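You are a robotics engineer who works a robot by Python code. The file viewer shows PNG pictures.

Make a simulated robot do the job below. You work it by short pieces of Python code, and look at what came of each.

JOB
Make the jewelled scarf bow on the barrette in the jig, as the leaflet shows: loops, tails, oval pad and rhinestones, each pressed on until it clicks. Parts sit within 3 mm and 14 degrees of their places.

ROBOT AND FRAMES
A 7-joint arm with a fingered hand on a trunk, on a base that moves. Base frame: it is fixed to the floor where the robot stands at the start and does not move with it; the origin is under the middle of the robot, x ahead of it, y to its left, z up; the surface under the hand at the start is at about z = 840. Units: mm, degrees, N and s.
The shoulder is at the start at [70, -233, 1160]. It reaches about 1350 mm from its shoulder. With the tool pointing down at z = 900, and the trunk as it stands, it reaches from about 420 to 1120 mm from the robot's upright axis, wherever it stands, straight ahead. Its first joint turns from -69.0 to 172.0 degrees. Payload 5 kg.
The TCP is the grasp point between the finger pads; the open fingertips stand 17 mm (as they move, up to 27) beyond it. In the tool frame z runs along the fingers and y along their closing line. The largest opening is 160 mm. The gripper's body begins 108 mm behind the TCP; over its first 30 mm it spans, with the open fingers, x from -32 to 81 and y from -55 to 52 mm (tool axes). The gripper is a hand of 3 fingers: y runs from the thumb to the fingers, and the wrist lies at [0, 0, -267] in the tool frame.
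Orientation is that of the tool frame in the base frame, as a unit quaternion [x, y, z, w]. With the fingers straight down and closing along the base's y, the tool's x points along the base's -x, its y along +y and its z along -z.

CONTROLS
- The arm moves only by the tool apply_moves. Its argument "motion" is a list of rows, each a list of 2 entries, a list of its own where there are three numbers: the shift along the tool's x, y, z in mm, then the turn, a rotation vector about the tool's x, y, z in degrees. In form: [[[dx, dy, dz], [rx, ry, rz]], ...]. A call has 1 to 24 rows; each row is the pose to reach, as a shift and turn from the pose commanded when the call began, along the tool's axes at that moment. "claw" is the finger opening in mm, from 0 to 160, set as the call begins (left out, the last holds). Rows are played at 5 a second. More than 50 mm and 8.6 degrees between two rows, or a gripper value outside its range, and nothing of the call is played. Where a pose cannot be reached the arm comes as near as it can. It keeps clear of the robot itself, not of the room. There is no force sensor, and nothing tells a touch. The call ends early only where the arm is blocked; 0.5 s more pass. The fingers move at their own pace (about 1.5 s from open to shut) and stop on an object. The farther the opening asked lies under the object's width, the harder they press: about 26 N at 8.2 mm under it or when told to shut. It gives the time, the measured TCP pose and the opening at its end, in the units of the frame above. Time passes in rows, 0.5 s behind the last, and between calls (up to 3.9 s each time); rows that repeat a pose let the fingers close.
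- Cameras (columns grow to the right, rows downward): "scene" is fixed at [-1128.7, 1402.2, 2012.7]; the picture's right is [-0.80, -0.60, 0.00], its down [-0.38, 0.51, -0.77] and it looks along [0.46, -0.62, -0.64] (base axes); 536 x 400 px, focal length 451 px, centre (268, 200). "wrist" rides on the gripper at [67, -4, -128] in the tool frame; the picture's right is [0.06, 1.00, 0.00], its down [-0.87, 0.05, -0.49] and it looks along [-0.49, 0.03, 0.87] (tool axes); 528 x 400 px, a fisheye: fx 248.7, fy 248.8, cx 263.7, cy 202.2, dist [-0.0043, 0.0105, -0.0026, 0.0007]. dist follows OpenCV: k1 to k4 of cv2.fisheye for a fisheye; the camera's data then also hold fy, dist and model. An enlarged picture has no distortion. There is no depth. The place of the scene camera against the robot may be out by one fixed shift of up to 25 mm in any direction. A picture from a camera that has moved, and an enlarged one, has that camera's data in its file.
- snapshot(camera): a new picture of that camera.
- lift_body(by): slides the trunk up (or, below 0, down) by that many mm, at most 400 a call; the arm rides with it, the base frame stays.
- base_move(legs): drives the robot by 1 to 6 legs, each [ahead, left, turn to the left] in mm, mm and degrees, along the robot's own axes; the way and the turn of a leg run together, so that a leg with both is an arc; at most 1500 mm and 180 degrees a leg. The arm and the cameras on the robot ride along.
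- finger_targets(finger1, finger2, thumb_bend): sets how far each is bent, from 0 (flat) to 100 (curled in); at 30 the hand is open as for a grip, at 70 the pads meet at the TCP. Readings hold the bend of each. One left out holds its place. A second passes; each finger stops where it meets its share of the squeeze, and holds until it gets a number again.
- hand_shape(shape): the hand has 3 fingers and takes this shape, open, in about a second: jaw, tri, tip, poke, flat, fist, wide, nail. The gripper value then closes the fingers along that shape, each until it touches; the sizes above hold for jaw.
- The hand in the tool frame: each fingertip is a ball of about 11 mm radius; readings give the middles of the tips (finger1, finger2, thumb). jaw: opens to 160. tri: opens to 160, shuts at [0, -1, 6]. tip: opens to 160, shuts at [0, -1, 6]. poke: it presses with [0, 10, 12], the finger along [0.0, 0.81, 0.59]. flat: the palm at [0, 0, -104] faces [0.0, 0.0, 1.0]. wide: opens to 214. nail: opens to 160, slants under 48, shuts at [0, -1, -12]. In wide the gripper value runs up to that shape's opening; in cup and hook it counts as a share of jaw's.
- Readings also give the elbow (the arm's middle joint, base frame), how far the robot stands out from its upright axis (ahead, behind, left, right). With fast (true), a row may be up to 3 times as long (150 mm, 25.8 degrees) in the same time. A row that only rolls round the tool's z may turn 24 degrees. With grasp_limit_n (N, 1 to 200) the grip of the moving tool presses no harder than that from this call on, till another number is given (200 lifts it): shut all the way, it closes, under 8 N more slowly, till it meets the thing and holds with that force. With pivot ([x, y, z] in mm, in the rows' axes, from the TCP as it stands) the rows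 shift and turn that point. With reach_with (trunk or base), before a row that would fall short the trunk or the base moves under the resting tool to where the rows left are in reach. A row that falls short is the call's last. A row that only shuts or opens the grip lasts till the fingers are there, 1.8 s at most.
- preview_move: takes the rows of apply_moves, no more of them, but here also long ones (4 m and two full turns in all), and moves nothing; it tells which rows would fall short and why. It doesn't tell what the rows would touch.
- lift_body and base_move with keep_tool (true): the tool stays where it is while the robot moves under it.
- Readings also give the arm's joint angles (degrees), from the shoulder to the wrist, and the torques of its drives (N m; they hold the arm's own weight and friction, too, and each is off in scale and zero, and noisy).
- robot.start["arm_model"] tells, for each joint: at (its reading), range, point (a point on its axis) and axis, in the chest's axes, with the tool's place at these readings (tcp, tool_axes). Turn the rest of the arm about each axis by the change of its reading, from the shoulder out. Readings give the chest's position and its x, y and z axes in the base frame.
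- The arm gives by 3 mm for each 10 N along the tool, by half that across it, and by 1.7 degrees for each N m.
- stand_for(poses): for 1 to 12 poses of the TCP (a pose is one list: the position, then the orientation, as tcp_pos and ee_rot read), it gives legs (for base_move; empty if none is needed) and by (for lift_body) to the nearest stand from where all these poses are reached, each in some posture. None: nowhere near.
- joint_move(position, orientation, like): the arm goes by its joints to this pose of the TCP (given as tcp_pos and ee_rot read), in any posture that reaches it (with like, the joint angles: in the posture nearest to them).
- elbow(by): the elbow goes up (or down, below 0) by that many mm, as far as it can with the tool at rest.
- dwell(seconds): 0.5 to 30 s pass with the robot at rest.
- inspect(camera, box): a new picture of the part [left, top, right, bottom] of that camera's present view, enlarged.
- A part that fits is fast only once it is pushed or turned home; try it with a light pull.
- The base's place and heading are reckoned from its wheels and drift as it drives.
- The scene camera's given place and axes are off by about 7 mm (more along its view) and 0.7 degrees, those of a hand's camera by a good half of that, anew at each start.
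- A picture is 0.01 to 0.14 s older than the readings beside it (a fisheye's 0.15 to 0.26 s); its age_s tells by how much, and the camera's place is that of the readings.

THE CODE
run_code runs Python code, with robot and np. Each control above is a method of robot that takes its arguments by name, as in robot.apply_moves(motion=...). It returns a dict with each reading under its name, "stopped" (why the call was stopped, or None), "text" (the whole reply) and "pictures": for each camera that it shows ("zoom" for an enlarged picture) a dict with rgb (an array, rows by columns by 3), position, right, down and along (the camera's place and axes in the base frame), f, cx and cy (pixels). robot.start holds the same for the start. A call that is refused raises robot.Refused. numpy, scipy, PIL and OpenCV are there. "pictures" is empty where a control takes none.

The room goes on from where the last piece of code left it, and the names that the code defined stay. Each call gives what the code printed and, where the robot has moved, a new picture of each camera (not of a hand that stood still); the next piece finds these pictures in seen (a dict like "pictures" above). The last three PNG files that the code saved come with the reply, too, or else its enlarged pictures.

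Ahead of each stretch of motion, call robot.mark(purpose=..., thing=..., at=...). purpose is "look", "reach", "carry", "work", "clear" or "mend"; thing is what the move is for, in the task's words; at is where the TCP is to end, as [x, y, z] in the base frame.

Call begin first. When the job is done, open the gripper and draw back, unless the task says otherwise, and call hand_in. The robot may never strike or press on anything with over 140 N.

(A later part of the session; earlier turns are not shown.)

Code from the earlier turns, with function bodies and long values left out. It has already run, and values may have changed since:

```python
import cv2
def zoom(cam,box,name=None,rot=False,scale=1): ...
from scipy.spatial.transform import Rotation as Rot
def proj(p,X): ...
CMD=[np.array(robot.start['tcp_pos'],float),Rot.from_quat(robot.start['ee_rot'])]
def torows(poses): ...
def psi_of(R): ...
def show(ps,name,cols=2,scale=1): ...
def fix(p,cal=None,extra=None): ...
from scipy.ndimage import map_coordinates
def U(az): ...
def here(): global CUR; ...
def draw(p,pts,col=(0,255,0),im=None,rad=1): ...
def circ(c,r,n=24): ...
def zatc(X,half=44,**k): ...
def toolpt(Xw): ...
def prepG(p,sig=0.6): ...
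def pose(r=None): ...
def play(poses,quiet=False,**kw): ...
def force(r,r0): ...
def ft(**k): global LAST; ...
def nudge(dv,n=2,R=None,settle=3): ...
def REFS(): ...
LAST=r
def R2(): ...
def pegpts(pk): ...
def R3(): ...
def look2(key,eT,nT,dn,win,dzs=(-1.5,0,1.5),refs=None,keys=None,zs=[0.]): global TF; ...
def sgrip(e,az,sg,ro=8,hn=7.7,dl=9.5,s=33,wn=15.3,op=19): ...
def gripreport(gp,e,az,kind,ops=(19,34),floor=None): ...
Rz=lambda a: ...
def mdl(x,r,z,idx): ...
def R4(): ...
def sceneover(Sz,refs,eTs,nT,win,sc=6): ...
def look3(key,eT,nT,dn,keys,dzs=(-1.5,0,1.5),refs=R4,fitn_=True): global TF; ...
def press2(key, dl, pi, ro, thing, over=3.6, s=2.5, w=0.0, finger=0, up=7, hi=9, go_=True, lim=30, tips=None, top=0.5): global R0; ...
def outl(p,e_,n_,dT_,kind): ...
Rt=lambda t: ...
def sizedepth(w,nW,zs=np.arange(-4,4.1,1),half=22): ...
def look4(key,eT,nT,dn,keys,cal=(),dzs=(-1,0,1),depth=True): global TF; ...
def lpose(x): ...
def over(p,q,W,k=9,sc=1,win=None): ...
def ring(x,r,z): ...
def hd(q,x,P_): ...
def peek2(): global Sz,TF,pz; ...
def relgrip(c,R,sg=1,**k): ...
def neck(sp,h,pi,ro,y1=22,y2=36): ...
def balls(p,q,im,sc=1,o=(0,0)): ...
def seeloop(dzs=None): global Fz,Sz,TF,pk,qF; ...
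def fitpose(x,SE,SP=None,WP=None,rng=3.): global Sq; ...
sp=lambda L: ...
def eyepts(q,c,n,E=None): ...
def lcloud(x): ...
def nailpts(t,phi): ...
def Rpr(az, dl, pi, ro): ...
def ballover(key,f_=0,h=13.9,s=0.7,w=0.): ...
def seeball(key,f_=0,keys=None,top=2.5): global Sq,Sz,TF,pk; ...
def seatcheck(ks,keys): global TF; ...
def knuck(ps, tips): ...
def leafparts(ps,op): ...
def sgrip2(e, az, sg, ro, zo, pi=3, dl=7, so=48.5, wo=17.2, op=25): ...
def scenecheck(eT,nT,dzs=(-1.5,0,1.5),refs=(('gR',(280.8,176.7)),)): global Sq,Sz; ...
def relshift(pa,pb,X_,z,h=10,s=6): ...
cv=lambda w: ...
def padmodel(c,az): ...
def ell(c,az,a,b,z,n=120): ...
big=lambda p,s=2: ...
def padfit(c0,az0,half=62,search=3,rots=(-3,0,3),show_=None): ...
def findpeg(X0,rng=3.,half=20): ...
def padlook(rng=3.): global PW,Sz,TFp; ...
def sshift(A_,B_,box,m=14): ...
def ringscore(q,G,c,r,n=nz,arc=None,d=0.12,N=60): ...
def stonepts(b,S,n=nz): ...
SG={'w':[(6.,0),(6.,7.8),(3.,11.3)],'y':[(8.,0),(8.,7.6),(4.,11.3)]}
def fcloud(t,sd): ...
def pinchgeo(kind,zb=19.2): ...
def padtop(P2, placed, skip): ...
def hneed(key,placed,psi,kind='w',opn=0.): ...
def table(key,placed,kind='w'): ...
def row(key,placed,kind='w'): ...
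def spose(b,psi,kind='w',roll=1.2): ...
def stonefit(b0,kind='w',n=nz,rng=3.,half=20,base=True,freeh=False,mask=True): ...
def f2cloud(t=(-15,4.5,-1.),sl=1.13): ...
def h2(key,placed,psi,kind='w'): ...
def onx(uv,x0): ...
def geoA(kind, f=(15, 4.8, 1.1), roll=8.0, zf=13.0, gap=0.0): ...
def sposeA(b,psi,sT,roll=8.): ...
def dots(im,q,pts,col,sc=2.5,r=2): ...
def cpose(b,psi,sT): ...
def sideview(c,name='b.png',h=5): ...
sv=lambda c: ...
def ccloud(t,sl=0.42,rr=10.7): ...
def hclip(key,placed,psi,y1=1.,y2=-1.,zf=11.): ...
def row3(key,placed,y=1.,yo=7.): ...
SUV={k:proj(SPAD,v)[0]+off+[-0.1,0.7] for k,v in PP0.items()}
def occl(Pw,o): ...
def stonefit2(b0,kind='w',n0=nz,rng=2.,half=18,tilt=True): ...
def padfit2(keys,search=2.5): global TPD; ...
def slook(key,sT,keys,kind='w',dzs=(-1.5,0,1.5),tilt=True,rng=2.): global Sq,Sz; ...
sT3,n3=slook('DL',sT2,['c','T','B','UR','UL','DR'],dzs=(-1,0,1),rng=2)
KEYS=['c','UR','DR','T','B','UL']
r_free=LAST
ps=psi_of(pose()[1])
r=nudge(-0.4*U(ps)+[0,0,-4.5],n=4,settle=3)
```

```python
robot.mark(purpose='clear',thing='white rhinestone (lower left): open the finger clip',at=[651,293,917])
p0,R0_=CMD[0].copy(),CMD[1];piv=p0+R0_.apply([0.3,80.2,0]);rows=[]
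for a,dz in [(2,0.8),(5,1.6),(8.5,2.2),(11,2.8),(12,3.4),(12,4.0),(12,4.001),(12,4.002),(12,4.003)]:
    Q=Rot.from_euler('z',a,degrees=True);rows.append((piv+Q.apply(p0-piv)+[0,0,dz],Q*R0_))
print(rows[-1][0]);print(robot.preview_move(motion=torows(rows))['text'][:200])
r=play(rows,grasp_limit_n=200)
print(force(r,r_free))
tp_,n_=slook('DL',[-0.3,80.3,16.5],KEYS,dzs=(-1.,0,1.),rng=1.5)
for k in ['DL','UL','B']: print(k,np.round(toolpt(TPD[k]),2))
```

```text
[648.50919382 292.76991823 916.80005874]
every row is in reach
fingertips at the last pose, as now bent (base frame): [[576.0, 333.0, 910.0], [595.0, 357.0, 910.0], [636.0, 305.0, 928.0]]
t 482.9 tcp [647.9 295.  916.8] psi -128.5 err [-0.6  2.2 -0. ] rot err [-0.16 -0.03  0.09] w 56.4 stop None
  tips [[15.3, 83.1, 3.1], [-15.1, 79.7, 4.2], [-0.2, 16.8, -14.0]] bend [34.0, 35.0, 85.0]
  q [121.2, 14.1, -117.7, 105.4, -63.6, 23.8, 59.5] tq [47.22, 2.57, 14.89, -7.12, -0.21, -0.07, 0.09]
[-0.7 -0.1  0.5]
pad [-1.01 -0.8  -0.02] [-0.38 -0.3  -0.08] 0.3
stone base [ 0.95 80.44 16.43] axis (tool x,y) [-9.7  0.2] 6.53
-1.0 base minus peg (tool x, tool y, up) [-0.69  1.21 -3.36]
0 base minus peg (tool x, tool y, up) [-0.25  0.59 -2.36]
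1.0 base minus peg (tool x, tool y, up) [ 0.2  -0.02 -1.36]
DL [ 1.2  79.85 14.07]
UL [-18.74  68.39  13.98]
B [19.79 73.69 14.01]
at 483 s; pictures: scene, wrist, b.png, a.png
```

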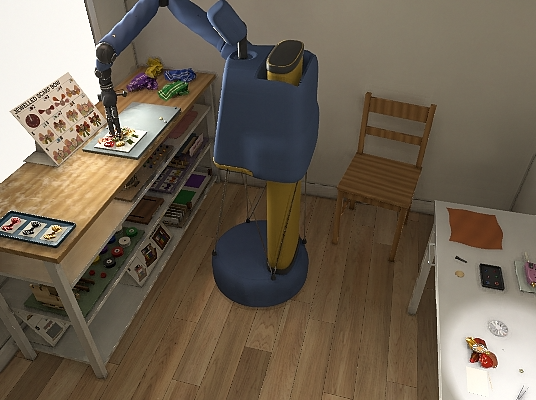

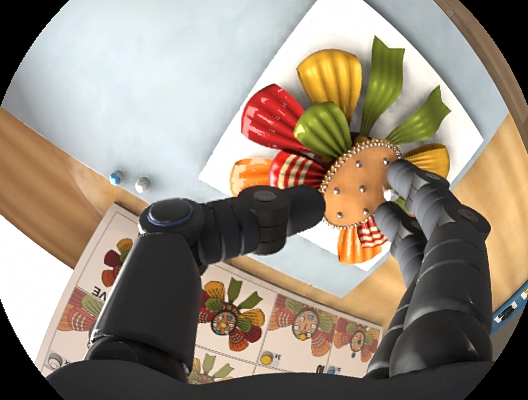

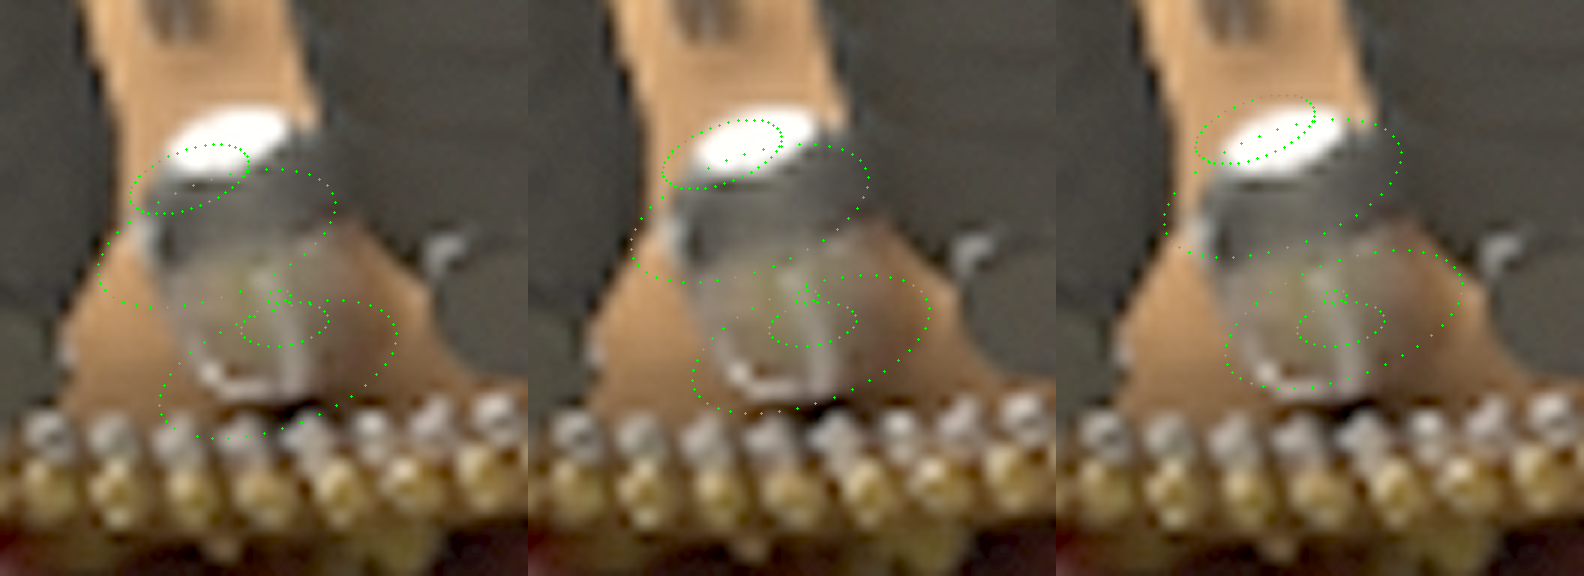

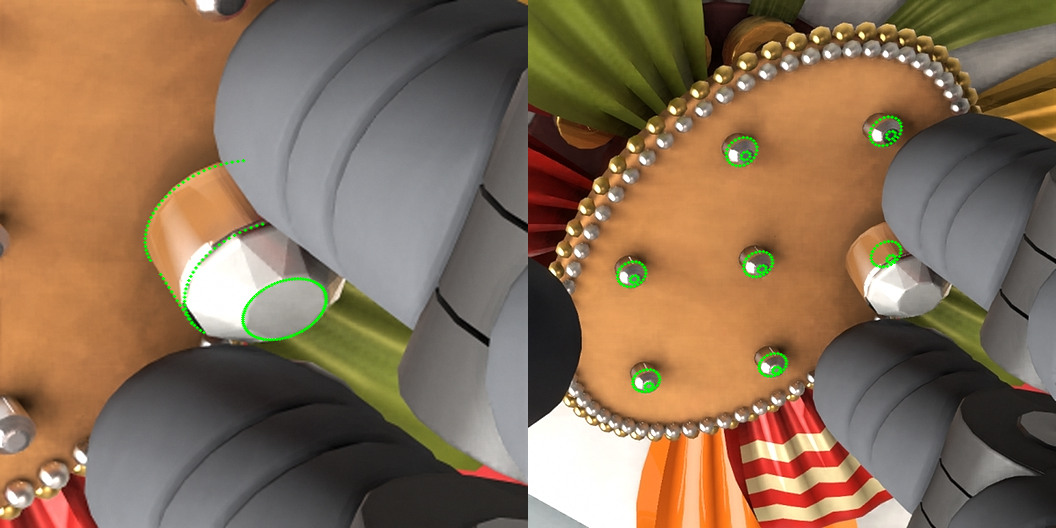

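```python
r=ft(finger1=31,finger2=38)
here()
tp_,n_=slook('DL',[1,80.3,16.5],KEYS,dzs=(-1.,0,1.),rng=2.5)
for k in ['DL','UL','B']: print(k,np.round(toolpt(TPD[k]),2))
```

```text
t 484.3 tcp [647.7 295.2 917. ] psi -128.5 err [-0.8  2.4  0.2] rot err [-0.16 -0.03  0.09] w 67.7 stop None
  tips [[14.5, 95.6, 3.0], [-14.5, 75.0, 7.1], [-0.2, 16.8, -14.0]] bend [26.0, 38.0, 85.0]
  q [121.2, 14.1, -117.7, 105.4, -63.6, 23.8, 59.5] tq [46.91, 2.77, 13.8, -7.43, -0.22, 0.1, 0.04]
pad [-0.97 -0.79  0.  ] [-0.68 -0.44 -0.19] 0.42
stone base [ 0.96 80.   16.5 ] axis (tool x,y) [-0.  -0.5] 6.69
-1.0 base minus peg (tool x, tool y, up) [-0.65  0.93 -3.26]
0 base minus peg (tool x, tool y, up) [-0.2   0.32 -2.26]
1.0 base minus peg (tool x, tool y, up) [ 0.25 -0.29 -1.26]
DL [ 1.17 79.68 14.24]
UL [-18.75  68.18  14.15]
B [19.77 73.56 14.1 ]
at 484 s; pictures: scene, wrist, b.png, a.png
```

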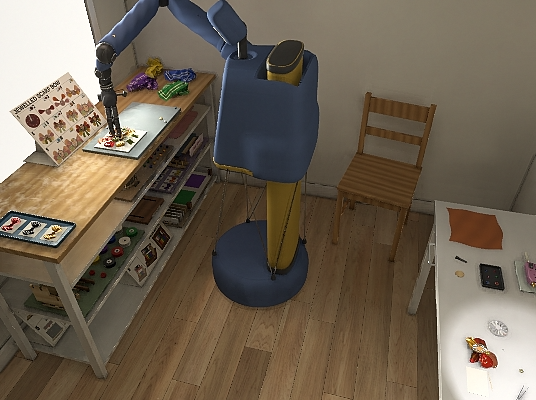

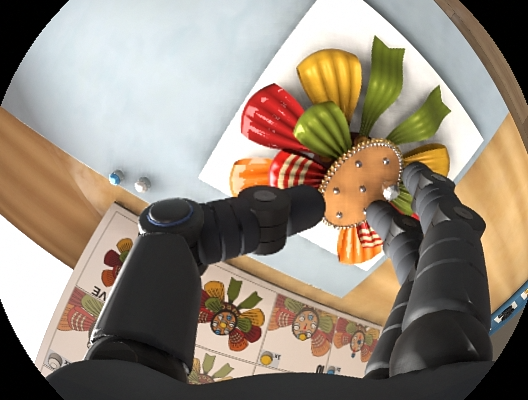

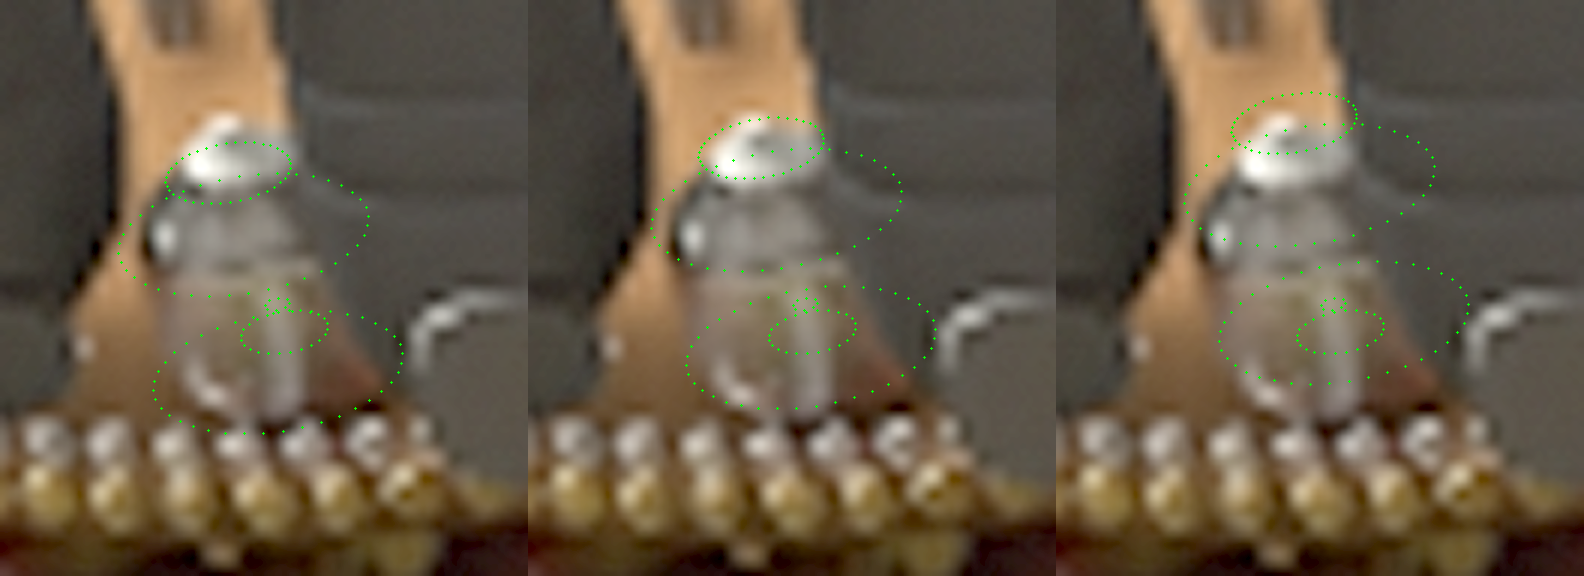

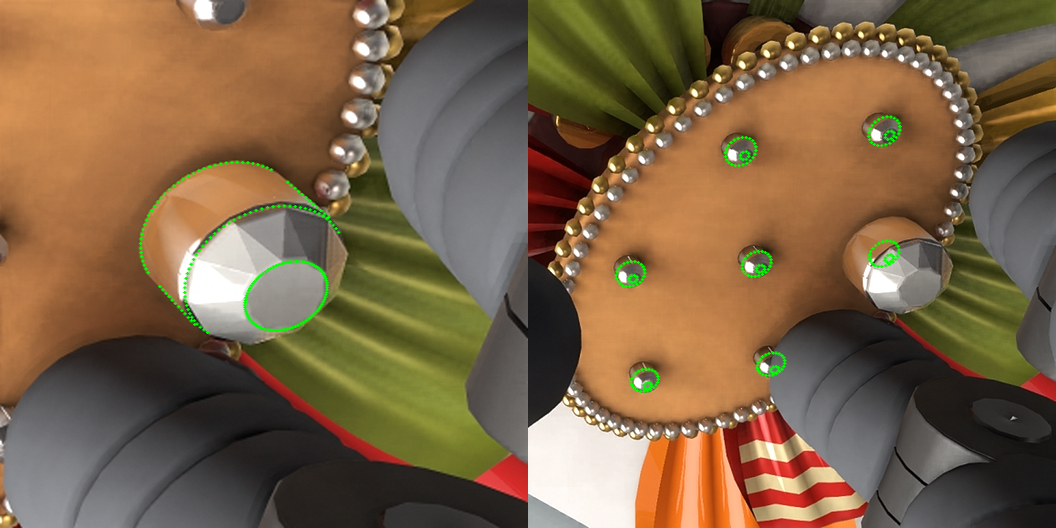

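```python
ps=psi_of(CMD[1]);p0,Rc=CMD[0].copy(),CMD[1]
d=16.1*U(ps)+4.8*U(ps-90)
robot.mark(purpose='work',thing='white rhinestone (lower left): press until it clicks',at=list(np.round(p0+d+[0,0,6],1)))
rows=[(p0+[0,0,4],Rc),(p0+[0,0,10]+0.08*d,Rc),(p0+[0,0,14]+0.45*d,Rc),(p0+[0,0,14.5]+0.9*d,Rc),(p0+[0,0,14]+d,Rc)]+[(p0+[0,0,14-0.002*i]+d,Rc) for i in (1,2,3)]
r=play(rows)
Z=padfit2(['c','UR','DR','T','UL']);print('DL peg in tool',np.round(toolpt(TPD['DL']),2))
q=fix(Z);im=draw(Z,np.vstack([pegpts(TPD[k])[:32] for k in TPD]))
Sz=zoom('scene',[110,124,126,143])
show([im,Sz['rgb']],'a.png')
```

```text
t 486.0 tcp [634.5 285.8 930.6] psi -128.5 err [-0.3  2.7 -0.2] rot err [-0.16 -0.03  0.09] w 61.9 stop None
  tips [[14.4, 89.0, 5.7], [-14.5, 75.0, 7.1], [-0.2, 16.8, -14.0]] bend [31.0, 38.0, 85.0]
  q [122.2, 15.0, -116.5, 107.7, -64.4, 24.1, 60.8] tq [44.98, 2.77, 15.13, -7.6, -0.09, 0.24, 0.16]
pad [-0.64  0.13 -0.52] [-0.14 -0.72 -0.26] 0.59
DL peg in tool [-15.51  74.75  29.14]
at 486 s; pictures: scene, wrist, a.png
```

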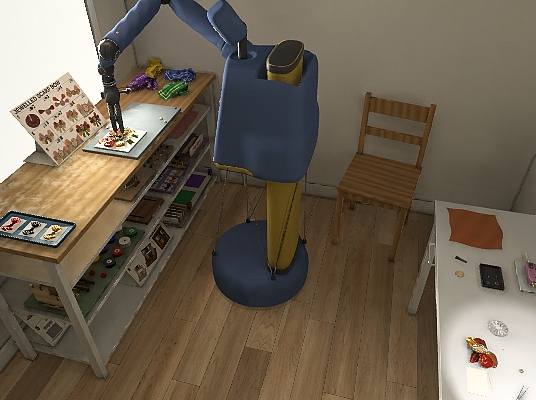

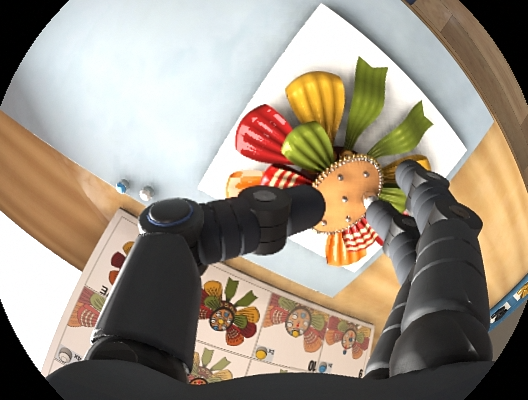

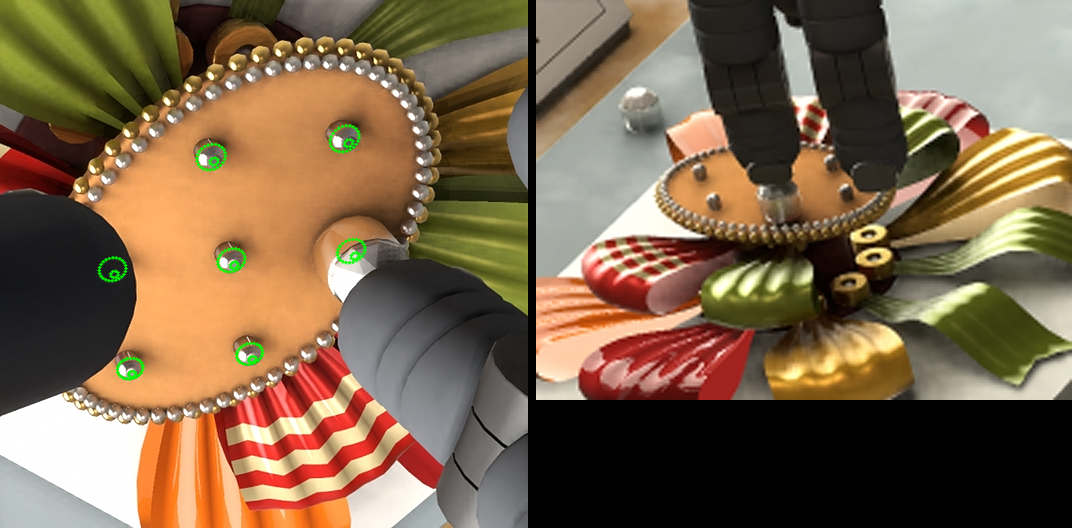

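```python
r_free=LAST
S0=zoom('scene',[110,127,126,143])
r=nudge(-0.3*U(ps)+[0,0,-10],n=6,settle=3)
print(force(r,r_free))
S1=zoom('scene',[110,127,126,143])
Z=padfit2(['c','DR','T','UL','B']);print('DL peg in tool',np.round(toolpt(TPD['DL']),2))
u,v=proj(S1,TPD['DL'])[0];x0,y0=int(u)-50,int(v)-60
def crop6(S,x0,y0,w=100,h=100,k=5):return (255*(cv2.resize(S['rgb'][y0:y0+h,x0:x0+w],None,fx=k,fy=k,interpolation=cv2.INTER_CUBIC)/255.)**0.6).astype(np.uint8)
show([crop6(S0,x0,y0),crop6(S1,x0,y0),zatc(TPD['DL'],18)['rgb']],'a.png',cols=3)
```

```text
t 488.0 tcp [633.9 285.9 924.2] psi -128.4 err [-1.   2.5  3.4] rot err [-1.09 -0.22  0.04] w 61.9 stop None
  tips [[14.4, 89.0, 5.7], [-14.5, 75.0, 7.1], [-0.2, 16.8, -14.0]] bend [31.0, 38.0, 85.0]
  q [121.4, 15.6, -116.5, 107.7, -63.7, 23.6, 60.6] tq [42.08, 1.38, 11.94, -6.07, -0.54, -0.17, 0.09]
[-1.1  1.1  6. ]
pad [-0.75  0.13  0.19] [-0.63 -0.36 -0.21] 0.24
DL peg in tool [-14.13  74.3   21.84]
at 488 s; pictures: scene, wrist, a.png
```

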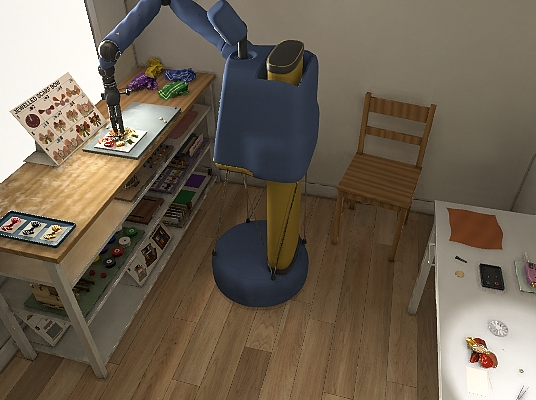

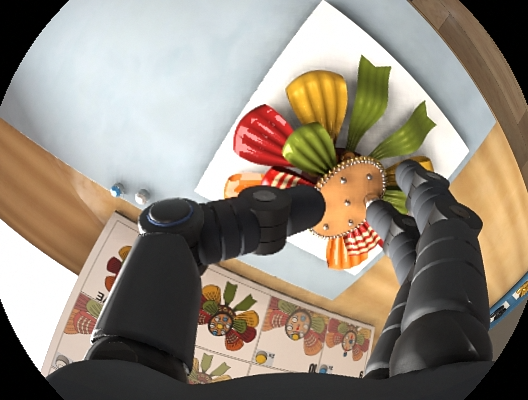

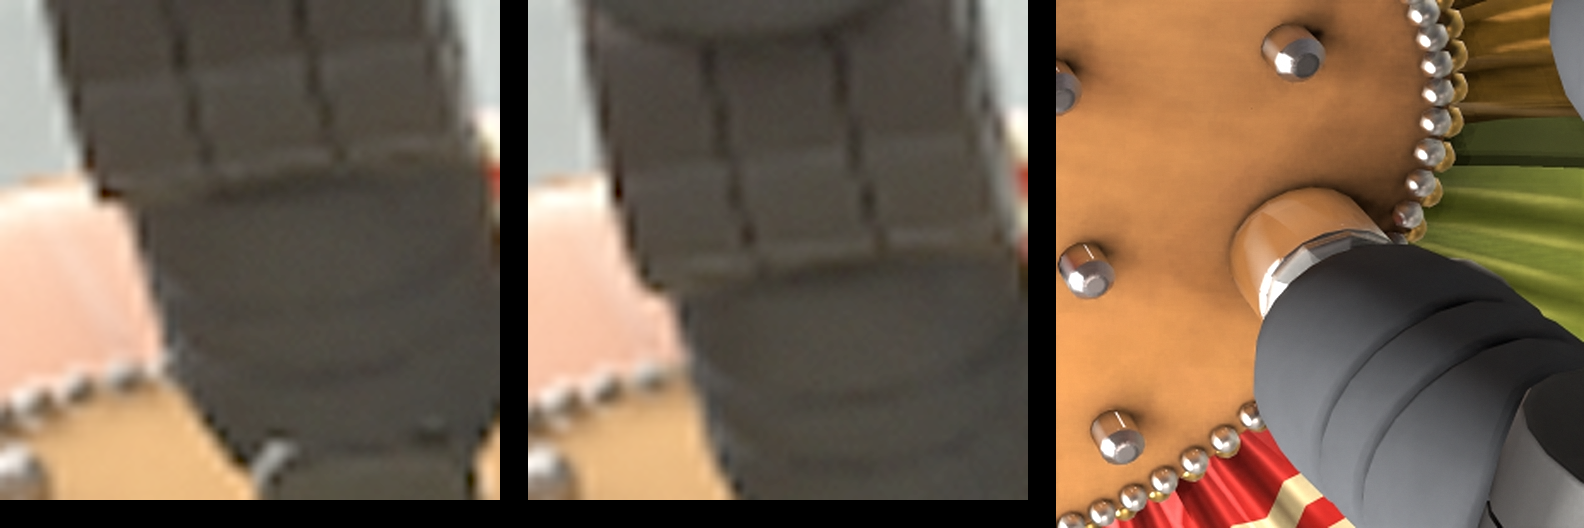

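```python
def seatfit(key,kind='w',b=None):
    # stone taken as upright on the peg's axis: score against its height over the pad's face
    S=SG[kind];b0=(TPD[key] if b is None else b)-[0,0,4.7];p=zatc(b0+[0,0,6],18);q=fix(p);o=q['position'];a=np.linspace(0,2*np.pi,120,endpoint=False);D=np.c_[np.cos(a),np.sin(a),0*a];v=(o-b0)*[1,1,0];v/=np.linalg.norm(v)
    parts=[(D[D@v>0.3]*(S[0][0]-0.08)+[0,0,0.25],D[D@v>0.3],1.2),(D[D@v>-0.2]*(S[1][0]-0.22)+[0,0,S[1][1]+0.1],D[D@v>-0.2],0.8),(D*(S[2][0]-0.1)+[0,0,S[2][1]],D,0.8)]
    Pm=np.vstack([x[0] for x in parts]);Nm=np.vstack([x[1] for x in parts]);Wm=np.concatenate([[x[2]]*len(x[0]) for x in parts]);ok=~occl(b0+Pm,o);Pm,Nm,Wm=Pm[ok],Nm[ok],Wm[ok];G=prepG(p,1.5)
    def sc(h):
        A_=proj(q,b0+[0,0,h]+Pm+Nm*.2);B_=proj(q,b0+[0,0,h]+Pm-Nm*.2)
        df=np.array([map_coordinates(g,[A_[:,1],A_[:,0]],order=1,mode='nearest')-map_coordinates(g,[B_[:,1],B_[:,0]],order=1,mode='nearest') for g in G])
        return (Wm*np.sqrt(np.minimum(np.linalg.norm(df,axis=0),50)+1)).sum()/Wm.sum()
    hs=np.arange(-1.5,5.6,0.1);s=np.array([sc(h) for h in hs]);h=hs[s.argmax()];print(key,'height over seat %.1f'%h,'score %.2f'%s.max(),'median %.2f'%np.median(s))
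    return h,draw(p,b0+[0,0,h]+Pm)
h,im=seatfit('DL')
off=np.mean([SUV[k]-proj(S1,TPD[k])[0] for k in SUV],0);u,v=proj(S1,TPD['DL'])[0]+off;x0,y0=int(u)-50,int(v)-60
show([crop6(S0,x0,y0),crop6(S1,x0,y0),im],'a.png',cols=3)
```

```text
DL height over seat 1.3 score 6.28 median 4.12
at 488 s; pictures: a.png
```

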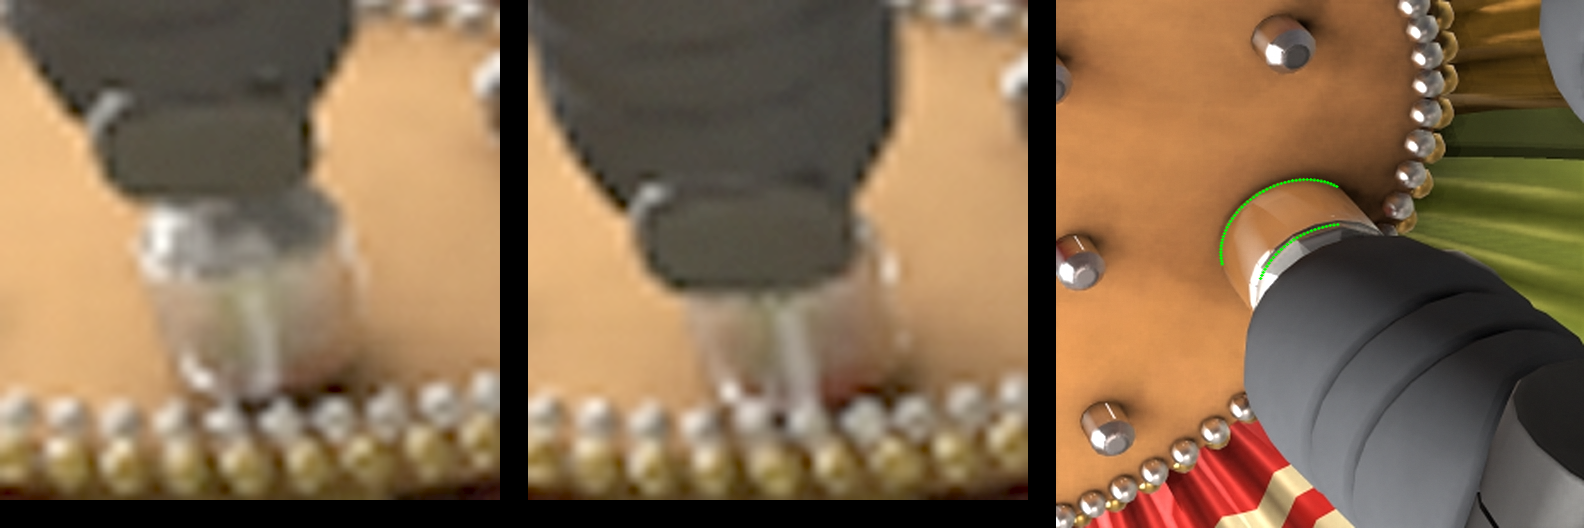

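```python
r=nudge([0,0,-3.5],n=2,settle=3)
print(force(r,r_free))
S2=zoom('scene',[110,127,126,143])
Z=padfit2(['c','DR','T','UL','B']);print('DL peg in tool',np.round(toolpt(TPD['DL']),2))
h,im=seatfit('DL')
show([crop6(S1,x0,y0),crop6(S2,x0,y0),im],'a.png',cols=3)
```

```text
t 489.5 tcp [633.9 286.5 922. ] psi -128.4 err [-1.   3.1  4.7] rot err [-1.5  -0.42  0.04] w 61.9 stop None
  tips [[14.4, 89.0, 5.7], [-14.5, 75.0, 7.1], [-0.2, 16.8, -14.0]] bend [31.0, 38.0, 85.0]
  q [121.1, 16.0, -116.4, 107.8, -63.4, 23.5, 60.5] tq [40.47, 1.88, 9.88, -5.56, -0.82, -0.11, 0.23]
[-1.1  2.   8.8]
pad [-0.42 -1.48  0.19] [-0.66 -0.67 -0.18] 0.27
DL peg in tool [-14.06  74.58  21.55]
DL height over seat 1.4 score 6.66 median 3.97
at 489 s; pictures: scene, wrist, a.png
```

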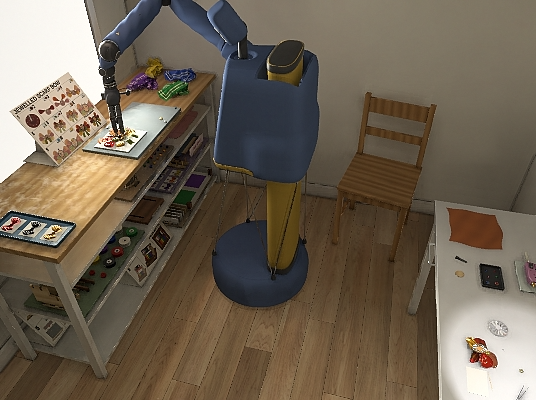

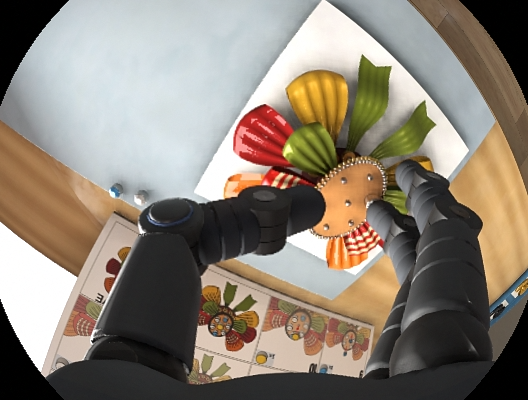

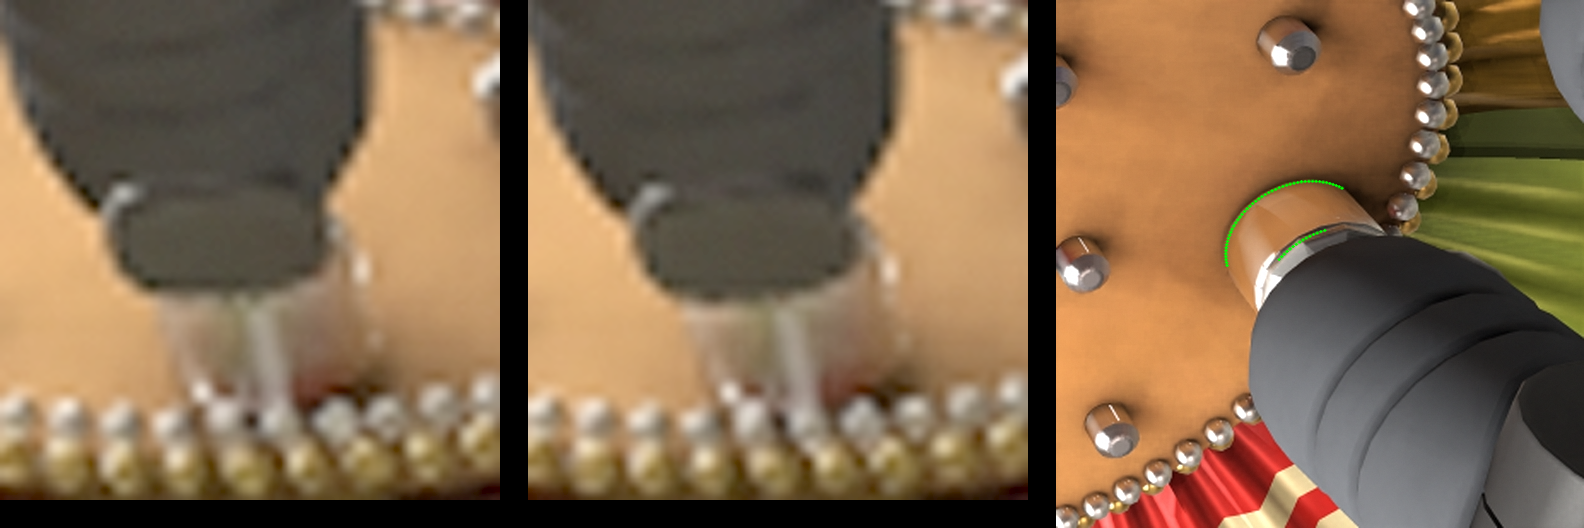

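```python
ims=[]
for k in ['c','B','UL']:
    p=zatc(TPD[k]-[0,0,2],7);q=fix(p);im=p['rgb'].copy()
    ims.append(im.copy())
    for pts,col in [(circ(TPD[k],0.6,16),(0,255,0)),(circ(TPD[k]-[0,0,1.6],2.1,40),(0,255,0)),(circ(TPD[k]-[0,0,4.7],1.8,40),(255,0,0)),(circ(TPD[k]-[0,0,3.4],2.1,40),(0,0,255))]:
        for u,v in proj(q,pts):cv2.circle(im,(int(u),int(v)),1,col,-1)
    ims.append(im)
show(ims[0::2]+ims[1::2],'a.png',cols=3)
```

```text
at 489 s; pictures: a.png
```

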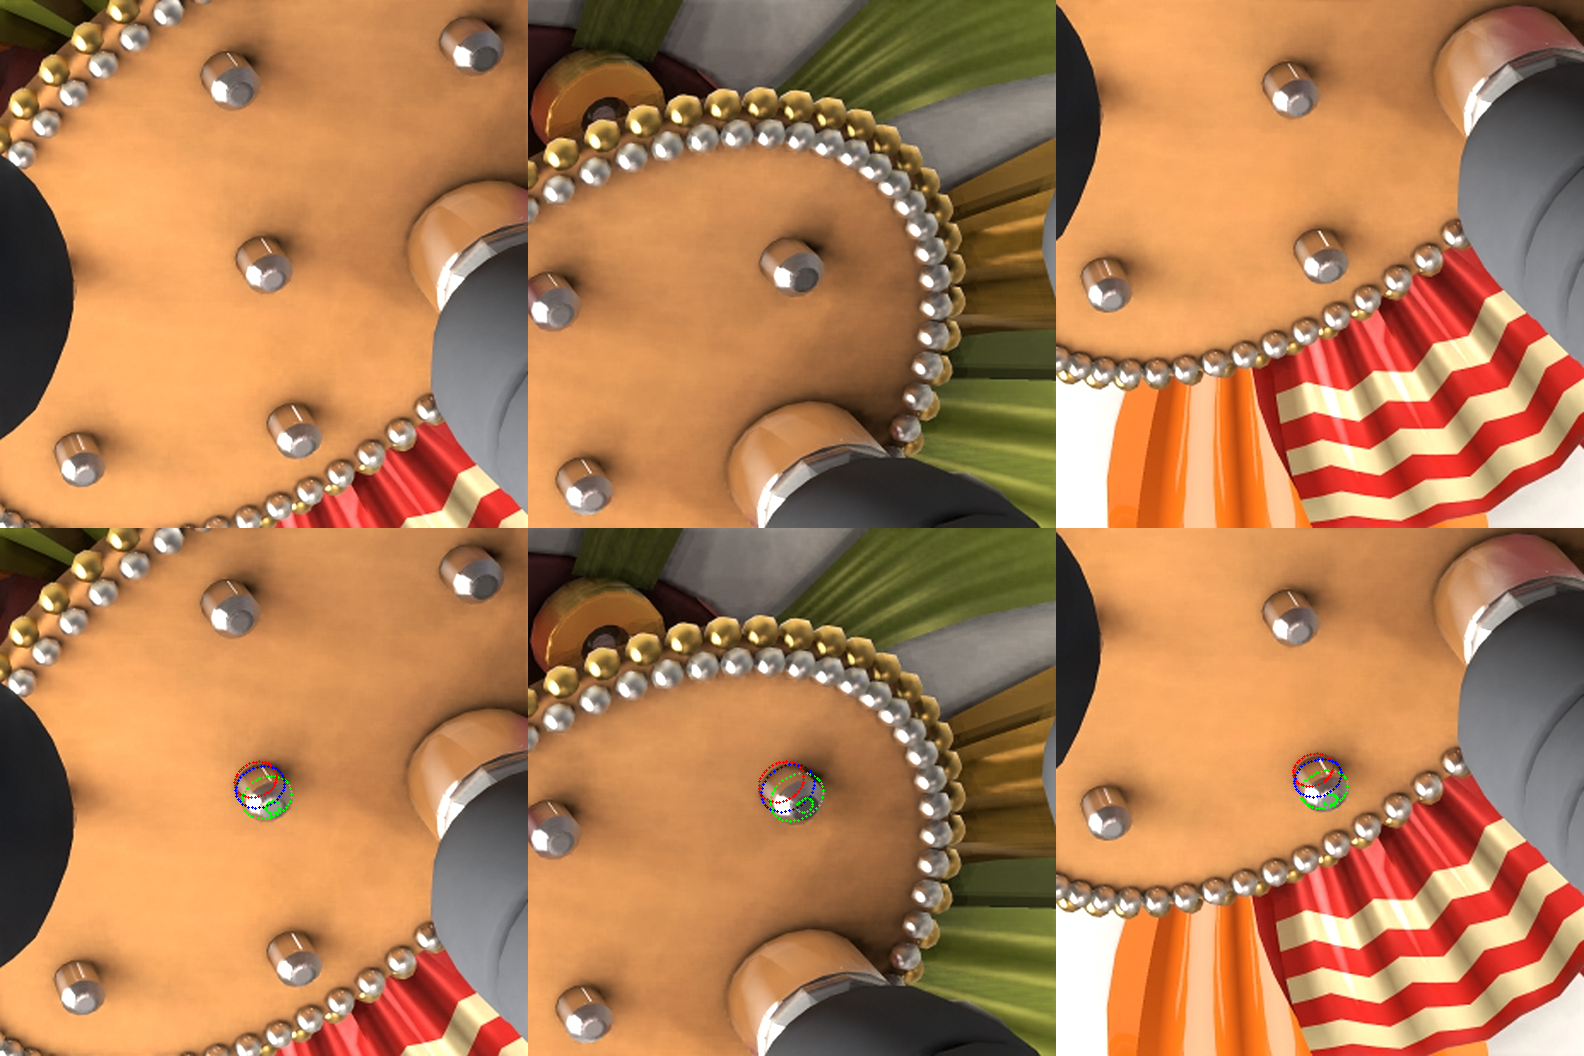

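```python
ims=[]
for k in ['c','B','UL']:
    p=zatc(TPD[k]-[0,0,2],7);q=fix(p);u0,v0=proj(q,TPD[k]-[0,0,2])[0].astype(int)-44
    im=cv2.resize(p['rgb'][v0:v0+88,u0:u0+88],None,fx=6,fy=6,interpolation=cv2.INTER_CUBIC)
    ims.append(im.copy())
    for pts,col in [(circ(TPD[k]-[0,0,.3],1.1,24),(0,255,0)),(circ(TPD[k]-[0,0,1.5],2.0,40),(0,255,0)),(circ(TPD[k]-[0,0,4.7],2.0,40),(255,0,0)),(circ(TPD[k]-[0,0,3.6],2.0,40),(0,0,255))]:
        for u,v in (proj(q,pts)-[u0,v0]+.5)*6:cv2.circle(im,(int(u),int(v)),2,col,-1)
    ims.append(im)
show(ims[0::2]+ims[1::2],'a.png',cols=3)
```

```text
at 489 s; pictures: a.png
```

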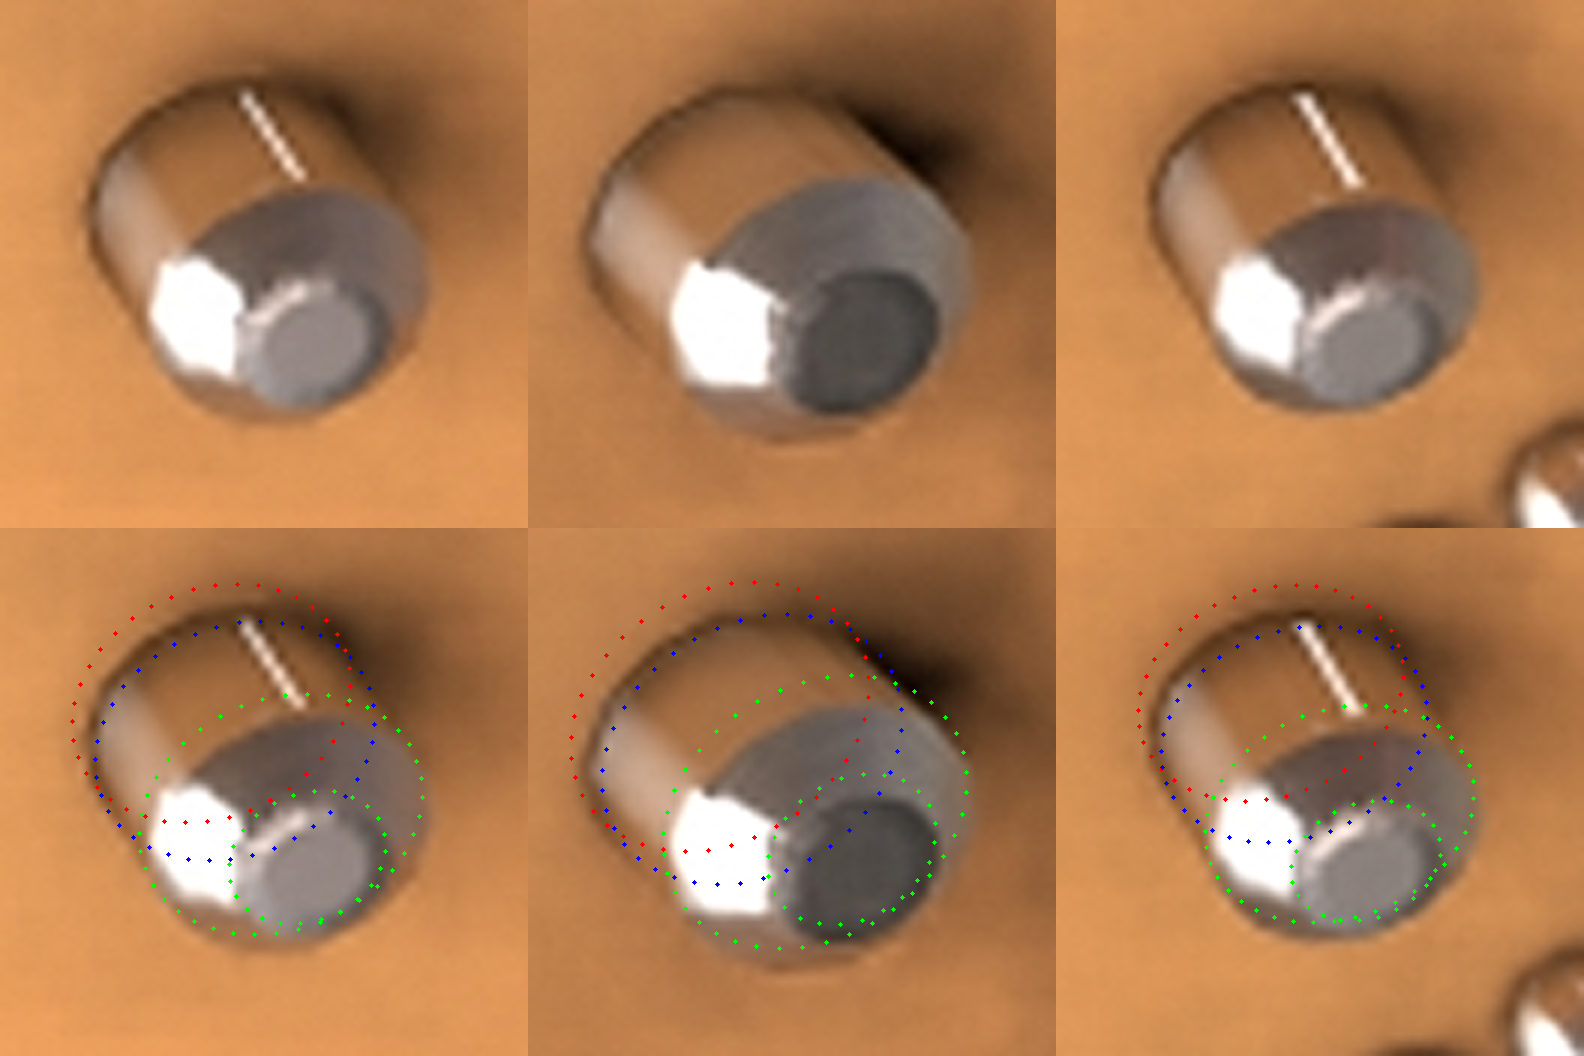

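```python
p0,Rc=CMD[0].copy(),CMD[1]
robot.mark(purpose='clear',thing='white rhinestone (lower left)',at=list(np.round(p0+[0,0,30],1)))
rows=[(p0+[0,0,z],Rc) for z in (6,14,23,29,30,30.002)]
r=play(rows)
r=ft(finger1=29.5,finger2=40.5)
for i in range(2):
    r=robot.dwell(seconds=0.5);LAST=r;print(r['time'],r['fingertips'],r['bend'])
here()
S3=zoom('scene',[110,127,126,143])
Z=padfit2(['c','DR','T','UL','B']);h,im=seatfit('DL')
show([crop6(S0,x0,y0),crop6(S3,x0,y0),im],'a.png',cols=3)
```

```text
t 490.8 tcp [634.9 286.4 947.1] psi -128.5 err [-0.   3.  -0.2] rot err [-0.21  0.08  0.09] w 61.9 stop None
  tips [[14.4, 89.0, 5.7], [-15.0, 74.1, 5.6], [-0.2, 16.8, -14.0]] bend [31.0, 38.0, 85.0]
  q [123.5, 15.2, -116.1, 107.3, -64.9, 25.7, 60.4] tq [45.78, 2.67, 13.9, -7.92, -0.26, 0.21, 0.19]
t 491.7 tcp [634.8 286.4 947. ] psi -128.5 err [-0.1  3.  -0.3] rot err [-0.21  0.08  0.09] w 64.3 stop None
  tips [[15.5, 91.3, 6.6], [-15.2, 70.5, 4.9], [-0.2, 16.8, -14.0]] bend [30.0, 40.0, 85.0]
  q [123.5, 15.2, -116.1, 107.3, -64.9, 25.7, 60.4] tq [44.75, 2.28, 15.17, -8.76, -0.16, 0.1, -0.06]
492.2 [[15.5, 91.3, 6.6], [-15.2, 70.5, 4.9], [-0.2, 16.8, -14.0]] [30.0, 40.0, 85.0]
492.7 [[15.5, 91.3, 6.6], [-15.2, 70.5, 4.9], [-0.2, 16.8, -14.0]] [30.0, 40.0, 85.0]
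pad [-1.09 -1.54 -1.12] [-0.34 -0.14 -0.99] 0.53
DL height over seat 1.4 score 5.81 median 4.09
at 493 s; pictures: scene, wrist, a.png
```

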